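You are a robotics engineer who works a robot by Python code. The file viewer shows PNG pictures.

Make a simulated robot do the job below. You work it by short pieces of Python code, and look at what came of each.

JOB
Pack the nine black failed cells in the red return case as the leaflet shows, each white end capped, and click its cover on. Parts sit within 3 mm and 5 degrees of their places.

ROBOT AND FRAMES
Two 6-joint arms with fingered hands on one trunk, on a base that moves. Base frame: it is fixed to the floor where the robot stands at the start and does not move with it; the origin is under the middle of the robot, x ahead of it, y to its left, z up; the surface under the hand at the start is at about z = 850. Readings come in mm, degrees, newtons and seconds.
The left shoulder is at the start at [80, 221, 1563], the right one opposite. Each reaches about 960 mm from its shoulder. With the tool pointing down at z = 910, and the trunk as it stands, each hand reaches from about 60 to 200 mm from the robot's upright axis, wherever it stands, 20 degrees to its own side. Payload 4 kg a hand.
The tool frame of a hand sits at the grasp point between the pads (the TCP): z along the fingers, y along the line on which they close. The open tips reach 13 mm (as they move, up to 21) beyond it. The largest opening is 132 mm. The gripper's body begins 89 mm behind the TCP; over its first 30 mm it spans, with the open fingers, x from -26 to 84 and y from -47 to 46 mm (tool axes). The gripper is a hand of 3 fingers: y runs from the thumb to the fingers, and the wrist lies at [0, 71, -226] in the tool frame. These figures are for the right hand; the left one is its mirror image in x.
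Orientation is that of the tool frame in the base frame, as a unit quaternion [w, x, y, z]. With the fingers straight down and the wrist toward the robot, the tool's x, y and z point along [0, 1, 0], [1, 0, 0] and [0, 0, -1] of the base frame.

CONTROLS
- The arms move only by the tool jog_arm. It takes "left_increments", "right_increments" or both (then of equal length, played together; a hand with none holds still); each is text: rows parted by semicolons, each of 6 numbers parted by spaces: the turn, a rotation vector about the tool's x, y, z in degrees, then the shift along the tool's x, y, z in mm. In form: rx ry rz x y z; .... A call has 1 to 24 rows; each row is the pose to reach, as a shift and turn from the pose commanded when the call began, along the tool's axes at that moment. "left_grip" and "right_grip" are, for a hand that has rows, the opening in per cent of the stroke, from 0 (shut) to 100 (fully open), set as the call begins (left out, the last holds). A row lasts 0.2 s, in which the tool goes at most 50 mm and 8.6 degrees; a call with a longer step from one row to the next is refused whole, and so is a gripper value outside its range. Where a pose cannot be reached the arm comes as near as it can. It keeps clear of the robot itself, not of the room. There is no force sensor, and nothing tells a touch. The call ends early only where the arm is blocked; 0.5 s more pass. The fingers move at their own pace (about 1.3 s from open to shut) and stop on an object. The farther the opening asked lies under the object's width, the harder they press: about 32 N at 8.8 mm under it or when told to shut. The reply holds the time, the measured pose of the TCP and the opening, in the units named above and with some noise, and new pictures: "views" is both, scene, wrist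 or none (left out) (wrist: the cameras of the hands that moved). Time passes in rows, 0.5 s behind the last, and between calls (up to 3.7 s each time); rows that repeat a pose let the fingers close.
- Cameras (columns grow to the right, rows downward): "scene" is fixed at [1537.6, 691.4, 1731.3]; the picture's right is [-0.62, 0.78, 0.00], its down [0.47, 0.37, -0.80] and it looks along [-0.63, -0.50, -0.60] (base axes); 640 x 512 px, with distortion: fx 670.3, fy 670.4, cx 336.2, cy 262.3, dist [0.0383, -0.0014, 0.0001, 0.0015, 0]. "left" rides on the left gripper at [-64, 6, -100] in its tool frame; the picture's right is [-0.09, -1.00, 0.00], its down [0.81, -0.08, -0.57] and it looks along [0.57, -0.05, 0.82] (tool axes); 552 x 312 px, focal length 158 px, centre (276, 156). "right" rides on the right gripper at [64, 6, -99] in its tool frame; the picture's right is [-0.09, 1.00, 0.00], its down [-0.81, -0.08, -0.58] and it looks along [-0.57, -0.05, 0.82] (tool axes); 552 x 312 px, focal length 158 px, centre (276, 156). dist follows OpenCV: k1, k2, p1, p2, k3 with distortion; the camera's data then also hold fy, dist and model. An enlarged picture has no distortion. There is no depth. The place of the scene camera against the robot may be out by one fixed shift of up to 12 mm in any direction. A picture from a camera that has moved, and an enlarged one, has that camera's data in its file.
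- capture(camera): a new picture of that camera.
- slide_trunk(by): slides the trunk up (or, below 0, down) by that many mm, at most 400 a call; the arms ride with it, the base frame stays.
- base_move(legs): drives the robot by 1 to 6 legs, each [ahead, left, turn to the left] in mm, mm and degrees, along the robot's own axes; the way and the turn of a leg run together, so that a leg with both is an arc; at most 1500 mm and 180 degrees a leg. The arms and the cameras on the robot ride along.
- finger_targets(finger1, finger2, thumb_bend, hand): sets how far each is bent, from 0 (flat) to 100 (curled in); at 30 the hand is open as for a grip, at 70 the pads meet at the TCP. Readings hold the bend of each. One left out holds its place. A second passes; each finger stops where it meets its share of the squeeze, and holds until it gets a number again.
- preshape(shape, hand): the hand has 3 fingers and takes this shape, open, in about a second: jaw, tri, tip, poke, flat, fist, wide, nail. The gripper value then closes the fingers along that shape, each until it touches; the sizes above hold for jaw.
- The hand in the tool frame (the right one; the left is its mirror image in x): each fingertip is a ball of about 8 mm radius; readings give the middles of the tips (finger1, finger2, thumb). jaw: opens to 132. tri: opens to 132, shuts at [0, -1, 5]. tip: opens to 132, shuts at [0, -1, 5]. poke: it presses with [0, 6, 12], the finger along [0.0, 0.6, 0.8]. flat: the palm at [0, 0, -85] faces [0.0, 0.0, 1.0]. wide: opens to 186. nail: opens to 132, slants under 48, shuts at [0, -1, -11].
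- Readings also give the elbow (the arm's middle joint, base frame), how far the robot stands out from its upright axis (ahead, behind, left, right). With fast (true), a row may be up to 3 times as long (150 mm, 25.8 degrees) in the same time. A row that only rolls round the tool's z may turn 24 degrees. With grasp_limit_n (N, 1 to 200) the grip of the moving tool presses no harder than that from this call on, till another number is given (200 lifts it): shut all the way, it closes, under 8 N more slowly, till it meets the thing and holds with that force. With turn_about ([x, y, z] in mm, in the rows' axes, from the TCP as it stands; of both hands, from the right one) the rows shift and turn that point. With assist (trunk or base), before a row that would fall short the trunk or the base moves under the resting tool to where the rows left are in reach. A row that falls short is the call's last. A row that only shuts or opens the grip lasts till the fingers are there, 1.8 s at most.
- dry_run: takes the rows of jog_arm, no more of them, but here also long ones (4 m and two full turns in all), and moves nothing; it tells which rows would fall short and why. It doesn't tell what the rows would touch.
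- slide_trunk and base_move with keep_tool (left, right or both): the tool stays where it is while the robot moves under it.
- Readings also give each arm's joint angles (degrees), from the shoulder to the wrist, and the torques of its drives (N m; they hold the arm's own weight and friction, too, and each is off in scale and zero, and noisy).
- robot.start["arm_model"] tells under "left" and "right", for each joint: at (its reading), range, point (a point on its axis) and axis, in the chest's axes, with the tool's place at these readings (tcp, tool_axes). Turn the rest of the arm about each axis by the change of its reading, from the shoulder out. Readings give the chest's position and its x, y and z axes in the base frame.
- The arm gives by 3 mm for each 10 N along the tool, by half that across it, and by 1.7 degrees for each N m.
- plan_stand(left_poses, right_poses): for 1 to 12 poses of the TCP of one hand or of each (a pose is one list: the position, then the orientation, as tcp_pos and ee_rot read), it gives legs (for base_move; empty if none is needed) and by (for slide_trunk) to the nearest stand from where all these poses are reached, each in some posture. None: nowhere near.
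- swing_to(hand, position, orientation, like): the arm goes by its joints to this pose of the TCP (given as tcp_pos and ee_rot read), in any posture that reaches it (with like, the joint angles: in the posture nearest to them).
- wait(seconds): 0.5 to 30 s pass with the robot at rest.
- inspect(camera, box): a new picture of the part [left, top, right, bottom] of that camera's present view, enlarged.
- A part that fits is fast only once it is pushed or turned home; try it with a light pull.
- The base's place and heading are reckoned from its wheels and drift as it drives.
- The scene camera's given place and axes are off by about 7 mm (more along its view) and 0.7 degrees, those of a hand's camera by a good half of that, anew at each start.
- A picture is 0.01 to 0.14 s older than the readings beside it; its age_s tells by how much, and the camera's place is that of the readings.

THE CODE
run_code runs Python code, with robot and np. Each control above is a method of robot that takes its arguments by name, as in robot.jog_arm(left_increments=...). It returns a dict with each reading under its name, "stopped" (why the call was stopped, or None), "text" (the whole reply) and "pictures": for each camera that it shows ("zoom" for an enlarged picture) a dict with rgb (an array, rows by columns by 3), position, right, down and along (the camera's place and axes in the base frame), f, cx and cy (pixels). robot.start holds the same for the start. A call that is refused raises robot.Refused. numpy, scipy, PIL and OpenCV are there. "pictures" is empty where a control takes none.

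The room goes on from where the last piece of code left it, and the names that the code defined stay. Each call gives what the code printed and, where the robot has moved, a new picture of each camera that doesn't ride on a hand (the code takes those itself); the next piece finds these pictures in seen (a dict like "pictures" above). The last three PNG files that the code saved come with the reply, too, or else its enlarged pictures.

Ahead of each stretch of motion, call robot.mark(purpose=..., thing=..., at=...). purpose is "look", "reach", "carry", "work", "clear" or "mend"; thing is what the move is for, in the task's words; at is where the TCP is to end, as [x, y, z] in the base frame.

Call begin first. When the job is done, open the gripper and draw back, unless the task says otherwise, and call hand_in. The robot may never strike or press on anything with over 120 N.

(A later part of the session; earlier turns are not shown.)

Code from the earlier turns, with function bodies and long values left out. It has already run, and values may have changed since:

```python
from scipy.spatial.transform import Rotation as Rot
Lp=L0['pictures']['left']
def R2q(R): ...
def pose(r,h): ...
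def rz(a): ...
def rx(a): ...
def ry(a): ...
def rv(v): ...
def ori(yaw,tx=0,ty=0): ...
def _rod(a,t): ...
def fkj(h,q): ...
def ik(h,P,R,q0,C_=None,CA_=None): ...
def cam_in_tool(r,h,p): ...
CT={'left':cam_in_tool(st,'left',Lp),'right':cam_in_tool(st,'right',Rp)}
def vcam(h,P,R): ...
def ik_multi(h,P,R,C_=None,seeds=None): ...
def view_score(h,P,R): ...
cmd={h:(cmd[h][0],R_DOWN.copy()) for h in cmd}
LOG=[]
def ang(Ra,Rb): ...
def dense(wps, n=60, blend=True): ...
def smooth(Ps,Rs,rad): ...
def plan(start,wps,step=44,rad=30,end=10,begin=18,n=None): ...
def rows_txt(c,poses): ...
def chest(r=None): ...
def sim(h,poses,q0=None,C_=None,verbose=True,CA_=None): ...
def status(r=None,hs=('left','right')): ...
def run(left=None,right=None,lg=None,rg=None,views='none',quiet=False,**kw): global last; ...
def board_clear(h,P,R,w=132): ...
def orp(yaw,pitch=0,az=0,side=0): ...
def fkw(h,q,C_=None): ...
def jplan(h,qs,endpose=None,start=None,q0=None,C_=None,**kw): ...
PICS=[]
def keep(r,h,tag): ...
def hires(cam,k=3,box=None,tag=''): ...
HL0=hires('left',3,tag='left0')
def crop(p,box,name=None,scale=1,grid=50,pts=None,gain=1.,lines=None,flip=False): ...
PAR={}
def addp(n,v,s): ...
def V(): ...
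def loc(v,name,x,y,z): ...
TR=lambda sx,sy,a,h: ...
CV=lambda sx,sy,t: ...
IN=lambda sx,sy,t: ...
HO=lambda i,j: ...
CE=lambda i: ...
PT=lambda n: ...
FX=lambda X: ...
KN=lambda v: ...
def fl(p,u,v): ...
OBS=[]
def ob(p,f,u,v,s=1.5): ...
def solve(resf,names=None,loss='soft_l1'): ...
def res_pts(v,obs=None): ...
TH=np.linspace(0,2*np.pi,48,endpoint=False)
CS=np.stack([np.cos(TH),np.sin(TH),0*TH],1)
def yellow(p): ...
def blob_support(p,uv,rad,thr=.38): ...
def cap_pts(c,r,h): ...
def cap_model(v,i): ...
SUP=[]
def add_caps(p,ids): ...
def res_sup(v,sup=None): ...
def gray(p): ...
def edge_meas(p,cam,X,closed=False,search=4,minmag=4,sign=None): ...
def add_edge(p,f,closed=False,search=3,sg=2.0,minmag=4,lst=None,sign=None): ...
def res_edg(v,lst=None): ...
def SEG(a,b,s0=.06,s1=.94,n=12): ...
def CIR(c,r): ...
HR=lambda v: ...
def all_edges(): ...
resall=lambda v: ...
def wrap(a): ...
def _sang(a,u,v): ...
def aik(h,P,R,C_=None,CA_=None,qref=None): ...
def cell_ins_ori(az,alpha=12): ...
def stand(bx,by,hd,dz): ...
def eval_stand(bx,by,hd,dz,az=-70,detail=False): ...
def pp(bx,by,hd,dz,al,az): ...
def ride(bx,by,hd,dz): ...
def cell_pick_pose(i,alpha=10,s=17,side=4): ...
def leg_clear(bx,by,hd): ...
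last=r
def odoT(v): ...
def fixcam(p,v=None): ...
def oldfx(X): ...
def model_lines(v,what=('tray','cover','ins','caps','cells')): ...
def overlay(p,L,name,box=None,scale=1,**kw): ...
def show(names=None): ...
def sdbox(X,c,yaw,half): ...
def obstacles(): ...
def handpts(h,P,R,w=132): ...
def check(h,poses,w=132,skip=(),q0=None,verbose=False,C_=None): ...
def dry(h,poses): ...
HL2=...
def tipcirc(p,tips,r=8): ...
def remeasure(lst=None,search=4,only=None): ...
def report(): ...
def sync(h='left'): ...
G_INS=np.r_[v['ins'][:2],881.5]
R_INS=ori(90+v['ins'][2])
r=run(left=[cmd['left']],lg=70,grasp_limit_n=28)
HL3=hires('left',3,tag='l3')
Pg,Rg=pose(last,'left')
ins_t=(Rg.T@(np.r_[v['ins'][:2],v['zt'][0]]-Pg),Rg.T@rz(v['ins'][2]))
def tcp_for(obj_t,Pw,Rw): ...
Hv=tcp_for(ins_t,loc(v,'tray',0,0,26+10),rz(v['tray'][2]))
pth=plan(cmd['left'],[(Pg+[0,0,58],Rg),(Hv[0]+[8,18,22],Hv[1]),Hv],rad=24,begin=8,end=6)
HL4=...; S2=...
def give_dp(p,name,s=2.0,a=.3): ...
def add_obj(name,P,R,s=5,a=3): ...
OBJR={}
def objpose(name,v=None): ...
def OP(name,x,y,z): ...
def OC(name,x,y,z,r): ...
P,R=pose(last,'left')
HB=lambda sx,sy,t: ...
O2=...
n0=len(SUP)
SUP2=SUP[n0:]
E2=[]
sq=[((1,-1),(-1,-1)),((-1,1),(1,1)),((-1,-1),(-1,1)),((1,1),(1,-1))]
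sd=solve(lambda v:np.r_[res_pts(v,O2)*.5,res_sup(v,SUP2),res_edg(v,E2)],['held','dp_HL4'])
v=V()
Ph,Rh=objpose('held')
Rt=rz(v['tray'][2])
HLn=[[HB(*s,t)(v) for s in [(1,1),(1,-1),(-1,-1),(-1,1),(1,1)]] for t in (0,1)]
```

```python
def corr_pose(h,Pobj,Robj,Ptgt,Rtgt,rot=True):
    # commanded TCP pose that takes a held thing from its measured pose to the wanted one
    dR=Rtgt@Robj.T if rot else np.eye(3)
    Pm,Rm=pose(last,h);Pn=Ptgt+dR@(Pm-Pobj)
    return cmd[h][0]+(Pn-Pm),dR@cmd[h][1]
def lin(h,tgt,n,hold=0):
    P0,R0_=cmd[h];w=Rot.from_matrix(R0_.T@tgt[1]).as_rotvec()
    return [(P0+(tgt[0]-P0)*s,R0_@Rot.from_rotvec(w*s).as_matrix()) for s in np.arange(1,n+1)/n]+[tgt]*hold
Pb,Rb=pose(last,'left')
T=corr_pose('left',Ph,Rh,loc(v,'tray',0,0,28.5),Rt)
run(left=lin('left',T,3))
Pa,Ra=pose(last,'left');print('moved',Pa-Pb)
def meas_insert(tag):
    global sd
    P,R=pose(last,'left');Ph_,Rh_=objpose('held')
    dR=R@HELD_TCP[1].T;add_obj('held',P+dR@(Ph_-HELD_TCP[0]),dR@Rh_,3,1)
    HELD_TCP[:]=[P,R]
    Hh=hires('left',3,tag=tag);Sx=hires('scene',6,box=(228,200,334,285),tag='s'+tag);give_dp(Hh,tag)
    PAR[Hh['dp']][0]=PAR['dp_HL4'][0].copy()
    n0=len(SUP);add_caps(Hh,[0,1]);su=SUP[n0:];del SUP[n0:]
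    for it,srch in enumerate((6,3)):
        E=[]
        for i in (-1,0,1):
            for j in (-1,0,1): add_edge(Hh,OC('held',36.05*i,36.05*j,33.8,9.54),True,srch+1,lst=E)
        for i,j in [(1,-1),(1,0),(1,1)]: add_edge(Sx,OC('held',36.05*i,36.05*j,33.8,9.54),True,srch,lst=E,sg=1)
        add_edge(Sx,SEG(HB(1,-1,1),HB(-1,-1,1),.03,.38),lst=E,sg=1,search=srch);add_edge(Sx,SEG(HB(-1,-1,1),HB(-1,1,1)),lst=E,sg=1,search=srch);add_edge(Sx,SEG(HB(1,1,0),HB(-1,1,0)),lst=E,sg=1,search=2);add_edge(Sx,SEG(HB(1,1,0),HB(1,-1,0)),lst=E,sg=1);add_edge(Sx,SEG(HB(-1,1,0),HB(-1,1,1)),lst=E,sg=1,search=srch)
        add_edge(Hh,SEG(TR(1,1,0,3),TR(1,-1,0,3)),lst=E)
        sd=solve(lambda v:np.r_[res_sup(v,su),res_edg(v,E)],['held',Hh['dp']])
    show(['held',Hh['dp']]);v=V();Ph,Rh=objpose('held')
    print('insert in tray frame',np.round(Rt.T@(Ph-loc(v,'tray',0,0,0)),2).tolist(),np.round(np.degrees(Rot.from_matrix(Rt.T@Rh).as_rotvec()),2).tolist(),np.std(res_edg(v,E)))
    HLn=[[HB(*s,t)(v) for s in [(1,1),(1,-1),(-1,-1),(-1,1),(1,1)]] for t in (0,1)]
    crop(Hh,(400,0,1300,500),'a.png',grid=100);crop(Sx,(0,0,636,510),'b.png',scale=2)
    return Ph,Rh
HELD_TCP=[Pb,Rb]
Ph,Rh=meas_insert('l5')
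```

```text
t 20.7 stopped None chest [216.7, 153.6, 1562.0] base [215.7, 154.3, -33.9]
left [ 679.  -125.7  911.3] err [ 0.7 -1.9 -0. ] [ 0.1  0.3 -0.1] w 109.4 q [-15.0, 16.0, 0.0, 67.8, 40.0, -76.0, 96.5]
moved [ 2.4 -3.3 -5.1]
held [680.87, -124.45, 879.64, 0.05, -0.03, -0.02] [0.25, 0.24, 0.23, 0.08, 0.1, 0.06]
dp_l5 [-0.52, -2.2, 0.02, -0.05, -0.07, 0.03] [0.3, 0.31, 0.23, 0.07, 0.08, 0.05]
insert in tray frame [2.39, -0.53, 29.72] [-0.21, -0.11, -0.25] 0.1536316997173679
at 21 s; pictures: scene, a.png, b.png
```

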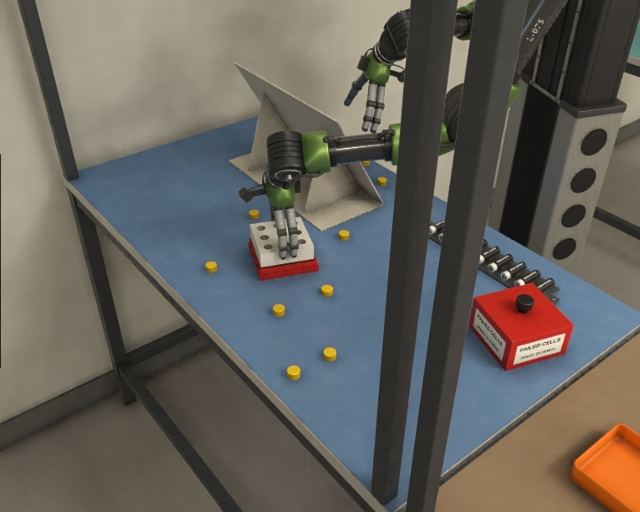

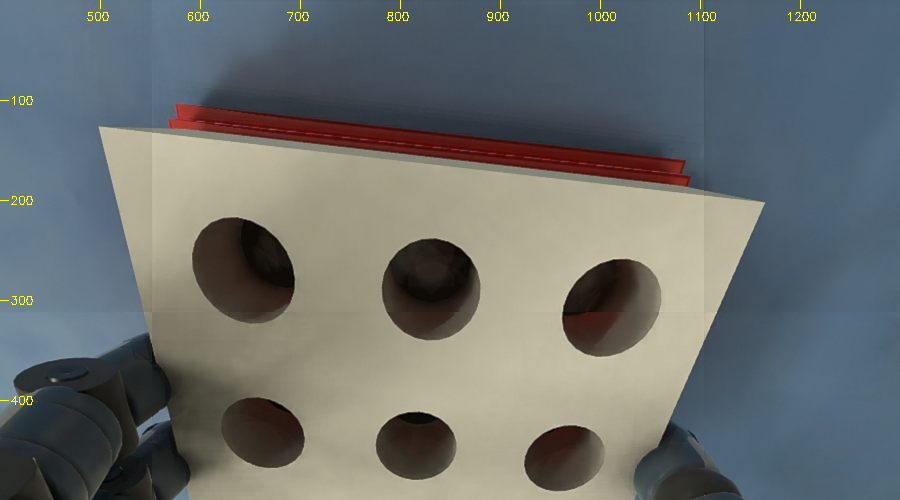

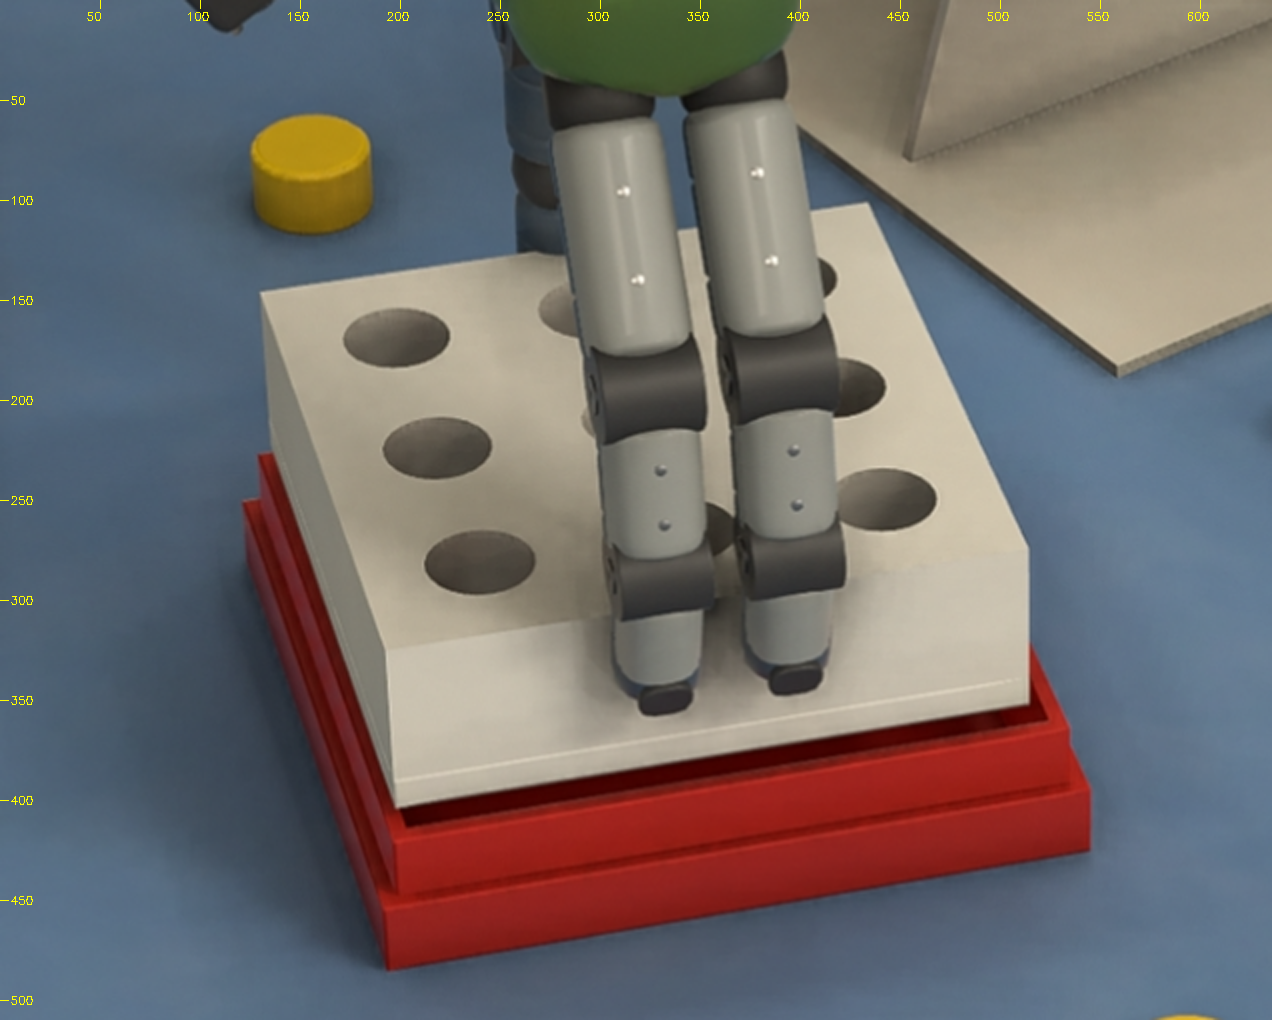

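```python
print(last['left_tcp_pos'],last['left_ee_rot'],last['left_joint angles'],last['left_joint torques'])
r=robot.wait(seconds=0.5);last=r;LOG.append(r)
print(r['t'],r['left_tcp_pos'],r['left_ee_rot'],r['left_joint angles'],r['left_joint torques'])
for x in LOG[-7:]: print(x['t'],x['left_tcp_pos'],x['left_joint angles'],x['left_joint torques'],x['left_elbow'],x['chest position'])
for k in range(3):
    p=robot.capture(camera='left')['pictures']['left'];print(p['position'].tolist(),p['along'].tolist())
```

```text
[679.0, -125.7, 911.3] [0.002, 0.3, 0.954, -0.001] [-15.0, 16.0, 0.0, 67.8, 40.0, -76.0, 96.5] [-0.22, 11.94, -0.1, 6.31, 0.87, 0.31, 0.08]
21.2 [679.0, -125.6, 911.3] [0.002, 0.3, 0.954, -0.002] [-15.0, 16.0, 0.0, 67.9, 40.0, -76.0, 96.5] [-0.46, 11.02, -0.16, 6.59, 0.75, 0.22, 0.11]
8.5 [917.5, 62.9, 986.4] [8.6, 54.5, 0.0, 13.5, -5.7, -107.7, -8.3] [-0.61, 18.43, 0.05, 5.45, -0.09, -0.58, 0.1] [703.4, 154.7, 1375.2] [217.3, 152.3, 1563.3]
13.1 [873.3, 319.3, 932.0] [45.3, 16.6, 0.0, 70.6, 38.6, -98.3, 75.8] [-0.11, 11.01, 0.14, 6.34, 0.72, -0.18, 0.15] [546.2, 323.4, 1214.0] [217.0, 155.0, 1561.3]
14.3 [874.1, 318.0, 882.0] [45.3, 19.0, 0.0, 58.4, 38.4, -90.2, 69.5] [-0.41, 11.83, 0.21, 5.56, 0.68, -0.06, 0.09] [558.6, 328.4, 1224.4] [217.2, 155.0, 1561.3]
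15.6 [874.4, 318.1, 882.0] [45.3, 19.0, 0.0, 58.5, 38.3, -90.2, 69.5] [-0.29, 11.98, -0.05, 5.81, 0.82, -0.17, 0.07] [560.2, 326.7, 1221.8] [217.3, 155.0, 1561.3]
19.7 [676.6, -122.4, 916.4] [-15.1, 15.3, 0.0, 69.8, 39.7, -76.9, 98.1] [0.03, 11.59, 0.05, 6.4, 0.8, 0.12, 0.08] [496.8, 192.3, 1206.1] [216.7, 153.7, 1562.0]
20.7 [679.0, -125.7, 911.3] [-15.0, 16.0, 0.0, 67.8, 40.0, -76.0, 96.5] [-0.22, 11.94, -0.1, 6.31, 0.87, 0.31, 0.08] [496.3, 189.8, 1211.8] [216.7, 153.6, 1562.0]
21.2 [679.0, -125.6, 911.3] [-15.0, 16.0, 0.0, 67.9, 40.0, -76.0, 96.5] [-0.46, 11.02, -0.16, 6.59, 0.75, 0.22, 0.11] [496.3, 189.8, 1211.8] [216.7, 153.7, 1562.0]
[735.7, -155.0, 1010.6] [-0.4972, 0.2812, -0.8209]
[735.7, -155.0, 1010.6] [-0.4972, 0.2812, -0.8209]
[735.7, -155.0, 1010.6] [-0.4972, 0.2812, -0.8209]
at 21 s; pictures: scene
```

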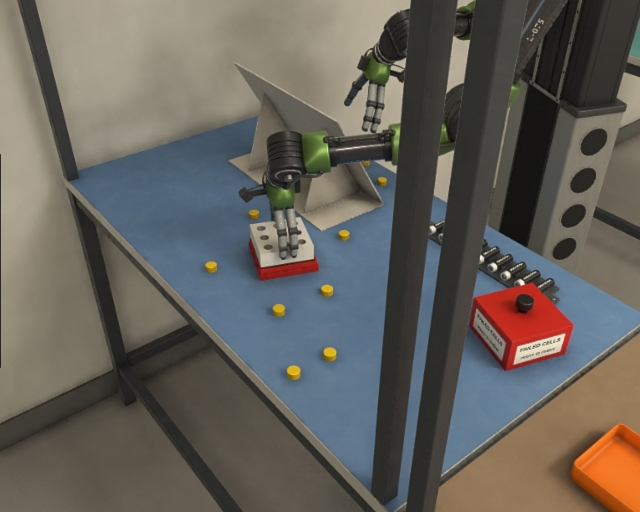

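```python
for p in PICS:
    if p['h']=='left':
        P,R=p['tcp'];M=np.array([p['right'],p['down'],p['along']]).T
        print(p['tag'],np.round(R.T@(p['position']-P),2).tolist(),np.round(np.degrees(Rot.from_matrix((R.T@M)@CT['left'][1].T).as_rotvec()),2).tolist(),np.ptp([t['position'] for t in p['_t']],axis=0),p['_t'][0]['age_s'])
print(last['text'])
```

```text
left0 [-63.14, 4.78, -98.93] [-0.05, 0.08, -0.02] [0. 0. 0.] 0.035
l1 [-64.6, 5.82, -99.87] [0.12, -0.07, 0.03] [0. 0. 0.] 0.038
l2 [-64.45, 5.62, -98.87] [-0.02, 0.06, -0.15] [0. 0. 0.] 0.036
tips [-64.45, 5.62, -98.87] [-0.02, 0.06, -0.15] [0. 0. 0.] 0.036
tips [-64.45, 5.62, -98.87] [-0.02, 0.06, -0.15] [0. 0. 0.] 0.036
l3 [-66.01, 6.18, -99.34] [-0.04, 0.04, 0.1] [0. 0. 0.] 0.025
l4 [-63.77, 6.68, -98.85] [0.05, -0.07, -0.12] [0. 0. 0.] 0.035
l5 [-63.84, 8.33, -99.02] [-0.0, 0.06, -0.07] [0. 0. 0.] 0.021
t: 21.2
left_tcp_pos: [679.0, -125.6, 911.3]
left_ee_rot: [0.002, 0.3, 0.954, -0.002]
left_grip_width: 109.4
left_shape: jaw
left_bend: [37.0, 37.0, 38.0]
left_fingertips: [[-12.3, 62.6, 4.4], [11.9, 63.1, 5.6], [-0.3, -62.3, 4.1]]
left_joint angles: [-15.0, 16.0, 0.0, 67.9, 40.0, -76.0, 96.5]
left_joint torques: [-0.46, 11.02, -0.16, 6.59, 0.75, 0.22, 0.11]
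left_elbow: [496.3, 189.8, 1211.8]
right_tcp_pos: [312.3, -198.5, 1042.0]
right_ee_rot: [0.164, 0.271, 0.947, -0.054]
right_grip_width: 132.0
right_shape: jaw
right_bend: [30.0, 30.0, 30.0]
right_fingertips: [[12.2, 74.2, 4.8], [-11.4, 73.2, 4.7], [-0.7, -75.2, 4.2]]
right_joint angles: [-24.5, -40.7, 0.0, 137.1, -44.9, -95.1, -64.8]
right_joint torques: [-0.26, -3.64, -0.82, 8.75, -0.72, 0.31, 0.21]
right_elbow: [-51.6, -38.5, 1254.2]
trunk travel left (down, up): [-816.0, 24.0]
robot x, y, heading: [215.7, 154.3, -33.9]
stands out: [629.0, 290.0, 308.0, 381.0]
chest position: [216.7, 153.7, 1562.0]
chest axes: [[0.8305, -0.5571, -0.0013], [0.5571, 0.8305, 0.0005], [0.0008, -0.0011, 1.0]]
at 21 s; pictures: none, as the robot has not moved
```

```python
ts=[];Ms=[]
for p in [Lp]+[p for p in PICS if p['h']=='left' and p['tag']!='tips']:
    P,R=p['tcp'];M=np.array([p['right'],p['down'],p['along']]).T;ts.append(R.T@(p['position']-P));Ms.append(R.T@M)
U,_,Vt=np.linalg.svd(np.mean(Ms,0));CT['left']=(np.mean(ts,0),U@Vt);print(CT['left'][0])
def campose(h='left',p=None):
    if p is None: p=robot.capture(camera=h)['pictures'][h]
    M=np.array([p['right'],p['down'],p['along']],float).T;U,_,Vt=np.linalg.svd(M);M=U@Vt
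    R=M@CT[h][1].T;return np.array(p['position'])-R@CT[h][0],R
for p in PICS:
    if p['h']=='left' and p['tag'] in('l4','l5'): print(p['tag'],campose('left',p)[0],p['tcp'][0])
def step(h,T,n=2,hold=0,**kw):
    c0=cmd[h];a=campose(h);run(**{h:lin(h,T,n,hold)},quiet=True,**kw);b=campose(h)
    print('asked',np.round(T[0]-c0[0],2).tolist(),np.round(np.degrees(Rot.from_matrix(T[1]@c0[1].T).as_rotvec()),2).tolist(),'got',np.round(b[0]-a[0],2).tolist(),np.round(np.degrees(Rot.from_matrix(b[1]@a[1].T).as_rotvec()),2).tolist(),last['stopped'],last[h+'_joint angles'])
v=V()
T=corr_pose('left',Ph,Rh,loc(v,'tray',0,0,28),Rt)
step('left',T)
Ph,Rh=meas_insert('l6')
```

```text
[-64.    6.3 -99. ]
l4 [ 676.7 -122.2  916.2] [ 676.6 -122.4  916.4]
l5 [ 680.  -123.9  911.4] [ 679.  -125.7  911.3]
asked [-1.69, 1.65, -1.73] [0.23, -0.03, 0.25] got [-3.3, 0.9, -2.11] [0.4, -0.33, 0.5] None [-15.3, 15.5, 0.0, 68.4, 39.4, -75.6, 97.2]
held [679.31, -122.49, 877.77, 0.08, 0.33, 0.05] [0.25, 0.24, 0.23, 0.08, 0.1, 0.07]
dp_l6 [1.25, -1.53, 0.31, -0.05, -0.01, -0.02] [0.32, 0.33, 0.24, 0.07, 0.09, 0.06]
insert in tray frame [-0.01, 0.2, 27.85] [0.24, -0.09, 0.27] 0.3400734361088519
at 22 s; pictures: scene, a.png, b.png
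```

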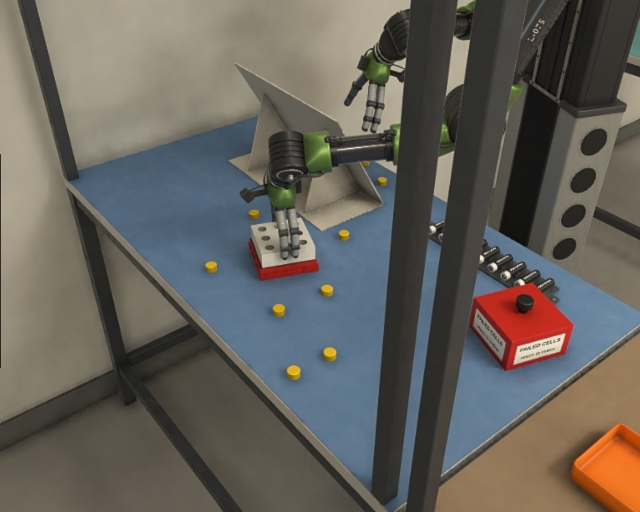

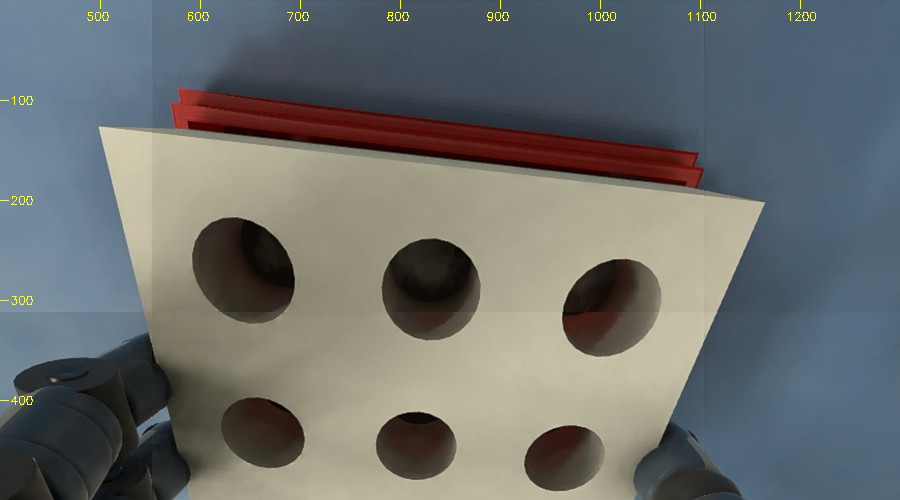

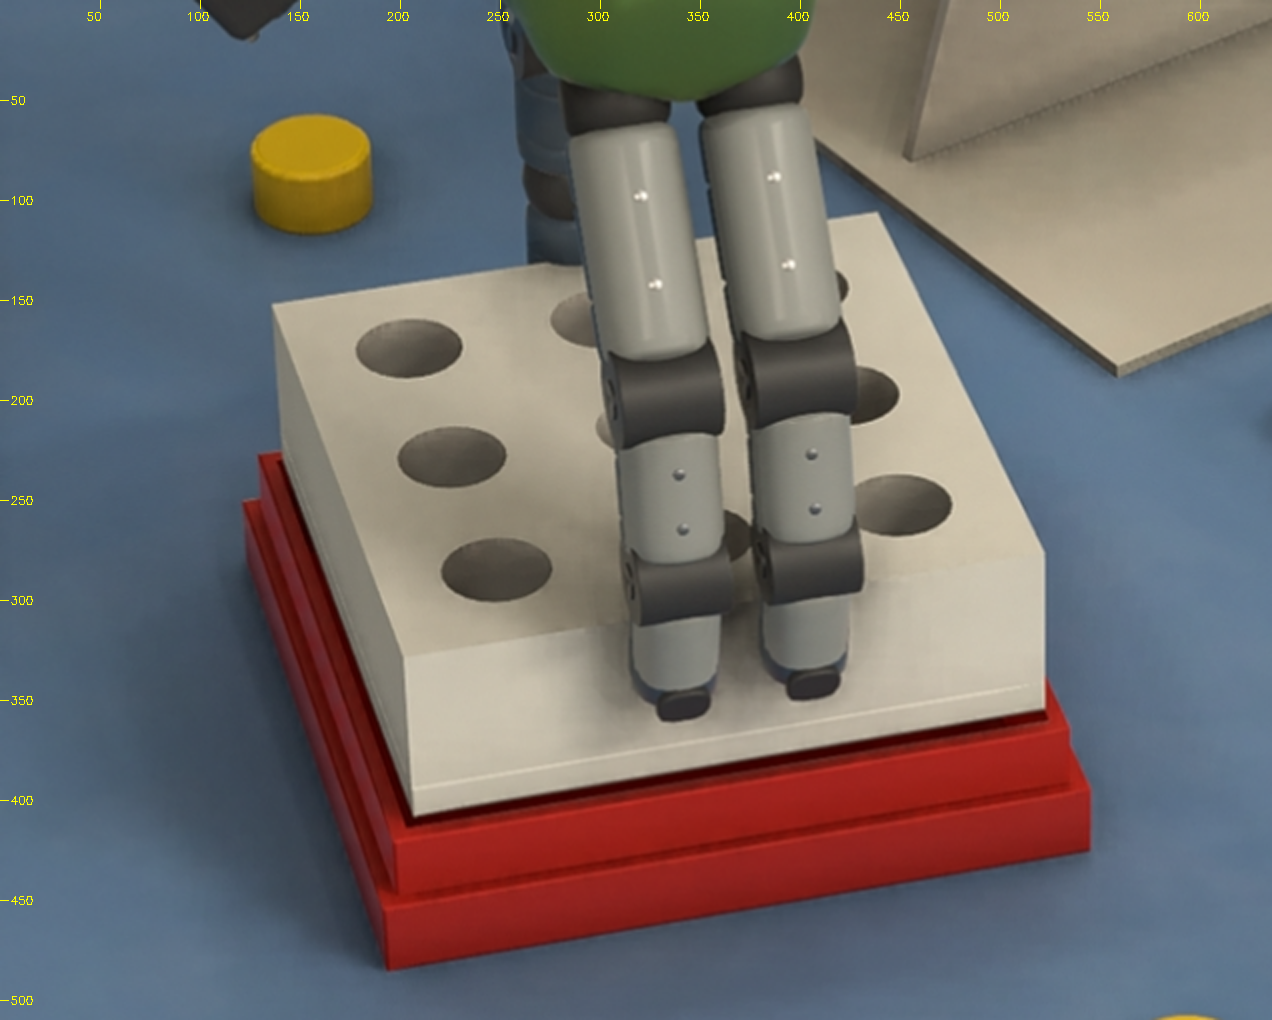

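```python
step('left',(cmd['left'][0]+[0,0,-7],cmd['left'][1]),3)
Ph,Rh=meas_insert('l7')
```

```text
asked [0.0, 0.0, -7.0] [0.0, 0.0, 0.0] got [0.44, 0.26, -6.82] [-0.06, -0.09, 0.03] None [-15.3, 15.7, 0.0, 66.8, 39.6, -74.5, 96.4]
held [678.58, -122.26, 870.65, 0.21, 0.07, -0.07] [0.24, 0.23, 0.22, 0.1, 0.11, 0.07]
dp_l7 [0.24, -1.86, -0.11, 0.07, 0.03, -0.04] [0.28, 0.32, 0.22, 0.07, 0.08, 0.05]
insert in tray frame [-0.74, -0.02, 20.73] [0.37, 0.09, 0.2] 0.44006857377558906
at 23 s; pictures: scene, a.png, b.png
```

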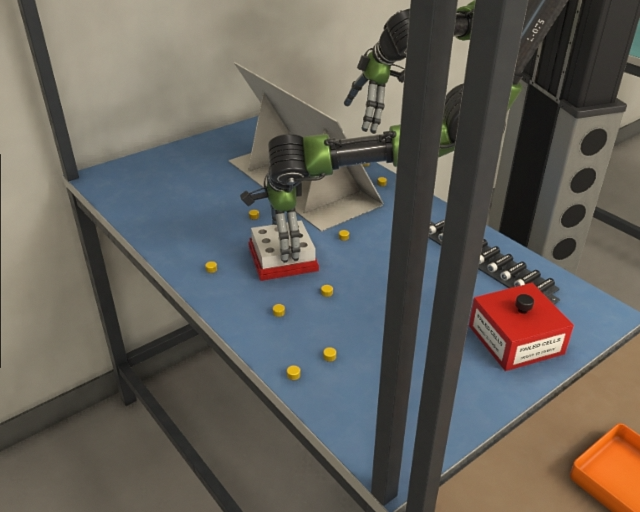

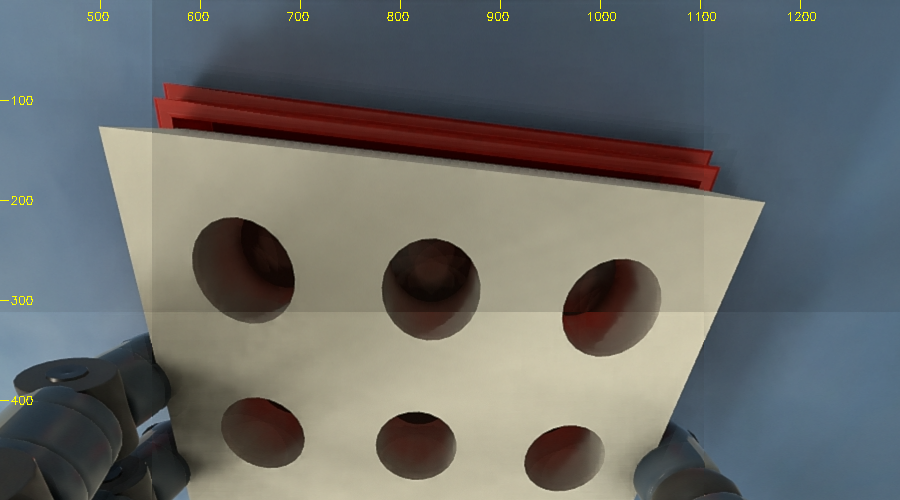

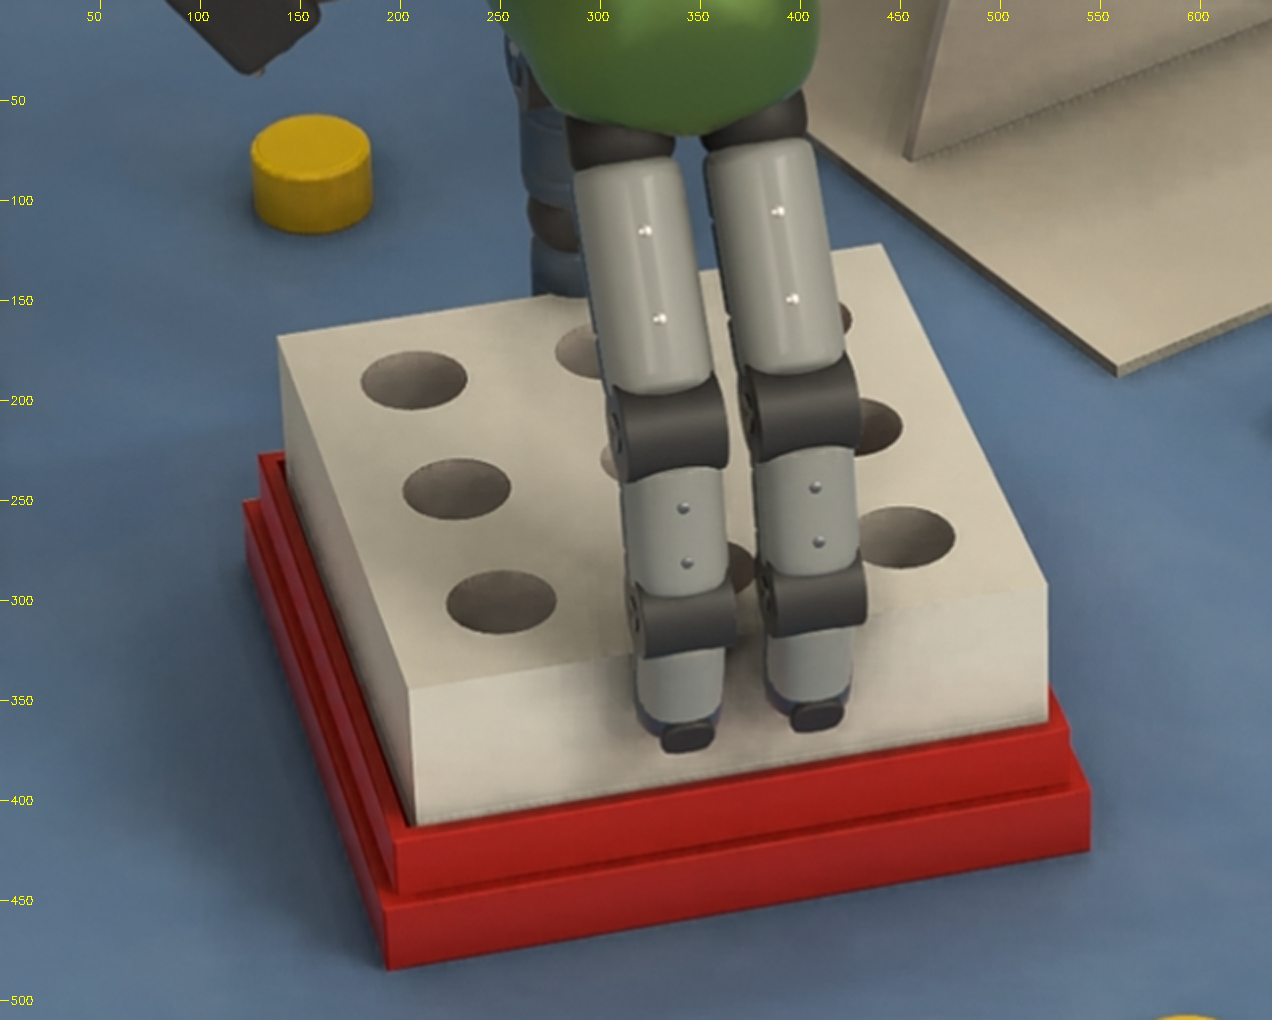

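```python
step('left',(cmd['left'][0]+Rt@[.6,0,-14.8],cmd['left'][1]),4)
Ph,Rh=meas_insert('l8')
```

```text
asked [0.49, -0.34, -14.8] [0.0, 0.0, 0.0] got [1.0, -0.4, -13.93] [-0.01, -0.02, -0.13] None [-15.1, 16.7, 0.0, 62.9, 40.2, -72.5, 94.3]
held [679.99, -122.71, 856.62, 0.05, 0.12, 0.07] [0.24, 0.22, 0.22, 0.09, 0.11, 0.07]
dp_l8 [0.99, -1.94, -0.2, 0.13, 0.05, 0.05] [0.26, 0.3, 0.24, 0.07, 0.09, 0.05]
insert in tray frame [0.68, 0.41, 6.7] [0.31, 0.33, 0.16] 0.3817942351374416
at 24 s; pictures: scene, a.png, b.png
```

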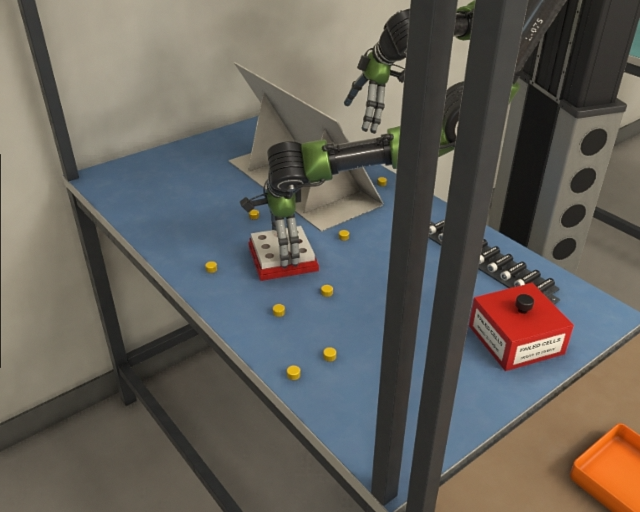

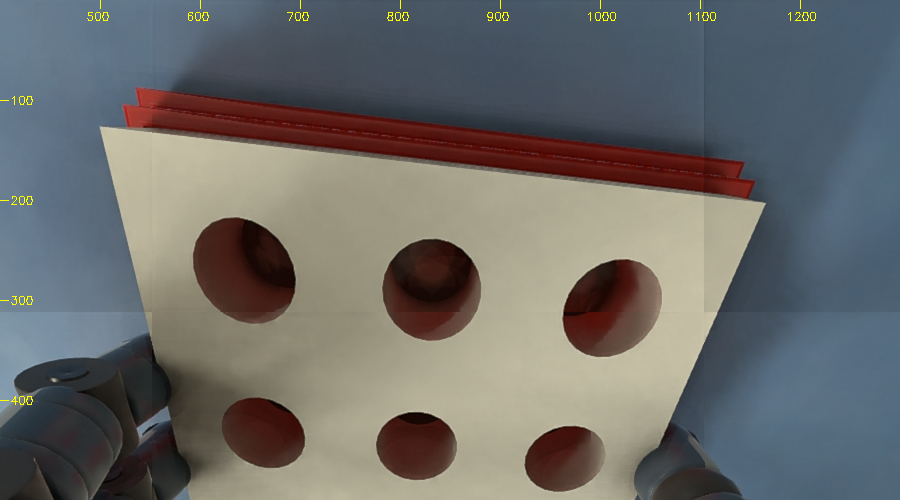

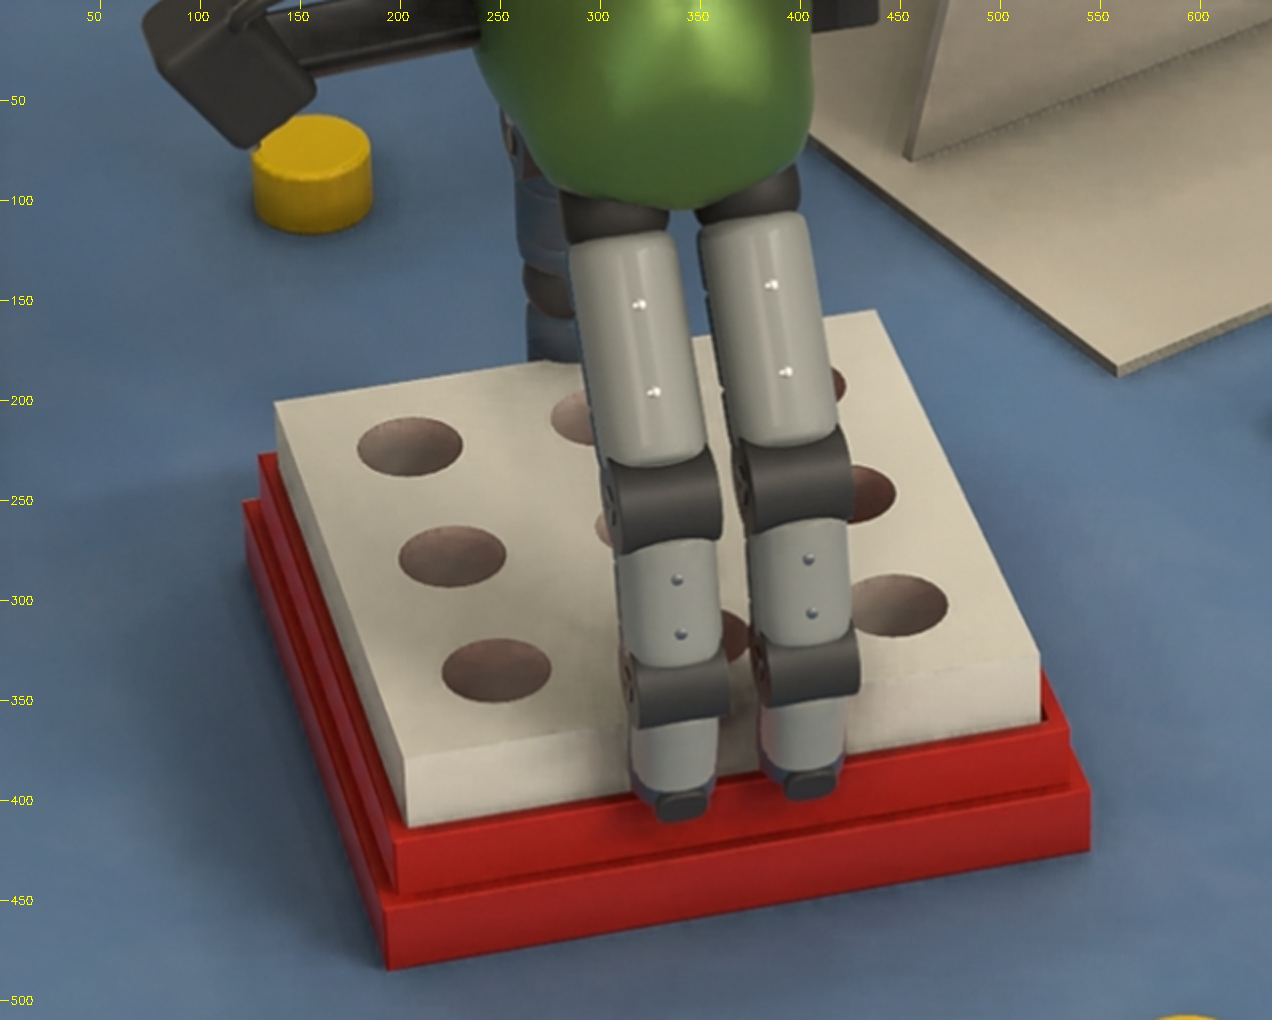

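```python
robot.mark(purpose='clear',thing='white insert',at=list(map(float,cmd['left'][0]+[0,0,60])))
run(left=[cmd['left']],lg=100)
HELD_TCP[:]=[pose(last,'left')[0]+[0,0,2.5],pose(last,'left')[1]]
Ph,Rh=meas_insert('l9')
```

```text
t 25.0 stopped None chest [216.6, 153.7, 1562.0] base [215.7, 154.3, -33.9]
left [ 677.8 -122.7  888.2] err [ 0.7 -0.2  0.4] [ 0.2 -0.2  0.2] w 130.3 q [-15.2, 16.8, 0.0, 62.8, 40.2, -72.3, 94.3]
held [680.3, -122.93, 853.98, -0.47, -0.1, -0.09] [0.24, 0.22, 0.21, 0.1, 0.12, 0.07]
dp_l9 [1.44, -1.47, -0.65, -0.01, 0.15, 0.04] [0.26, 0.32, 0.24, 0.07, 0.09, 0.05]
insert in tray frame [1.06, 0.4, 4.07] [-0.03, -0.02, 0.07] 0.12666299227449002
at 25 s; pictures: scene, a.png, b.png
```

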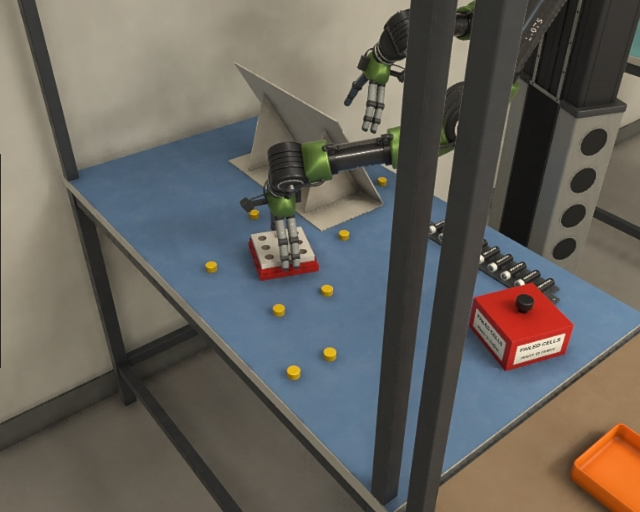

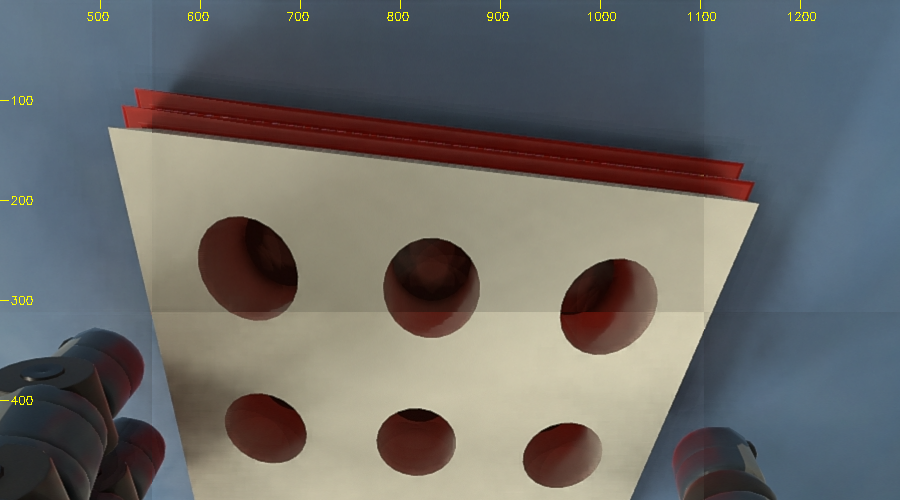

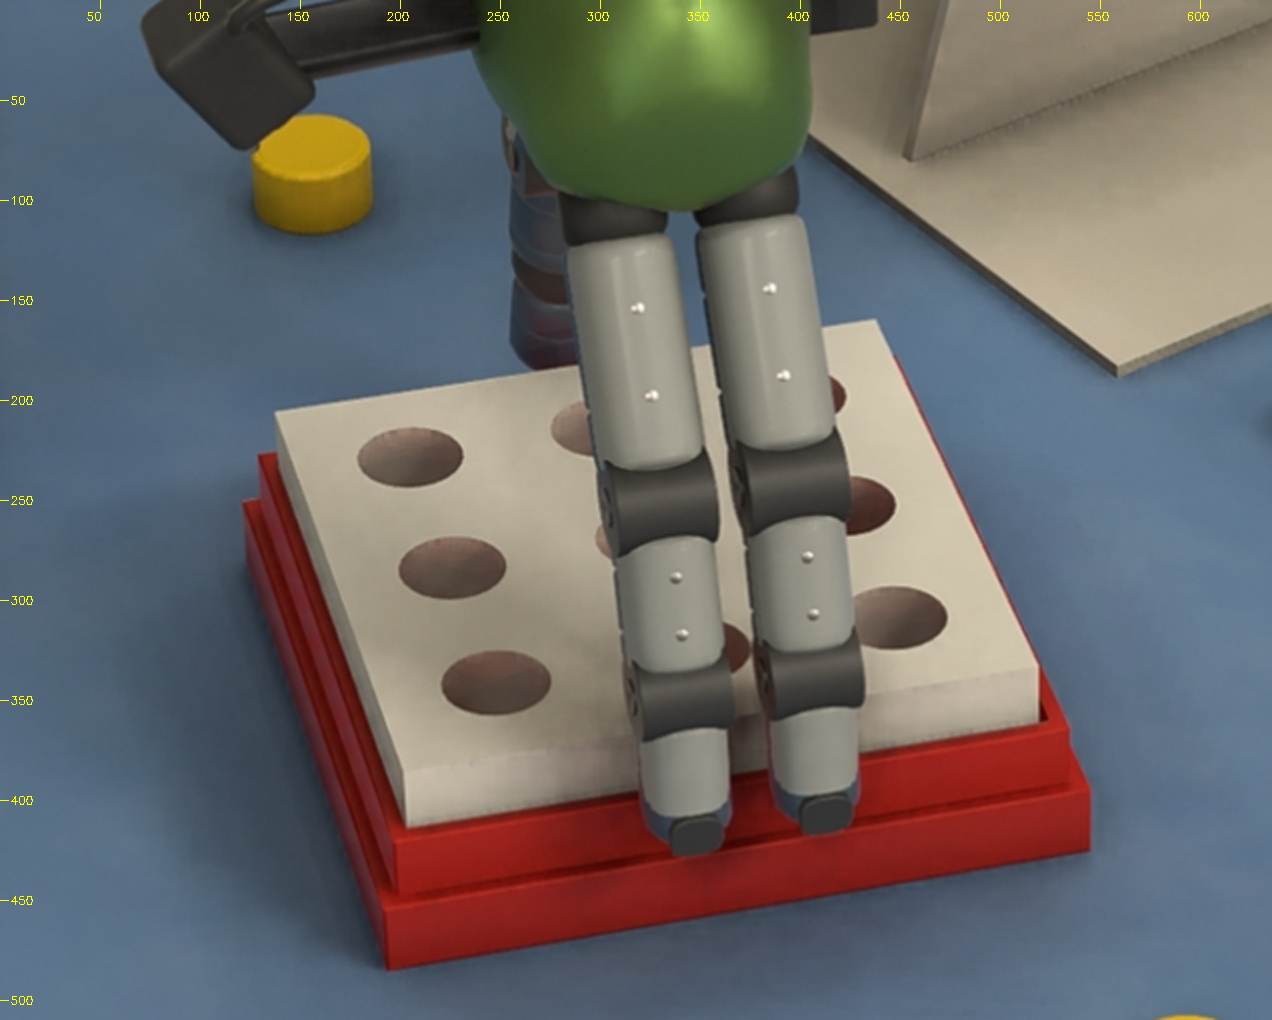

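```python
S3=hires('scene',6,box=(425,205,575,310),tag='s3')
v=V()
def rk(x,y,z): return loc(V(),'rack',x,y,z)
def cell_lines(v,i,r=9.2,L=65):
    out=[]
    for s in (0,-L):
        X=loc(v,'rack',s+0*TH,(i-4)*v['rack'][3]+r*np.cos(TH),v['rack'][4]+r*np.sin(TH));out.append(np.vstack([X,X[:1]]))
    return out
L=sum([cell_lines(v,i) for i in range(9)],[])
overlay(S3,L,'a.png',scale=2,gain=1.8)
overlay(HL0,L,'b.png',box=(1100,0,1656,500),scale=2.5,gain=1.8)
cc=[p for p in PICS if p['h']=='right' and p['rgb'].shape[:2]==(480,828)][0]
overlay(cc,L,'c.png',scale=2,gain=2);
```

```text
at 25 s; pictures: a.png, b.png, c.png
```

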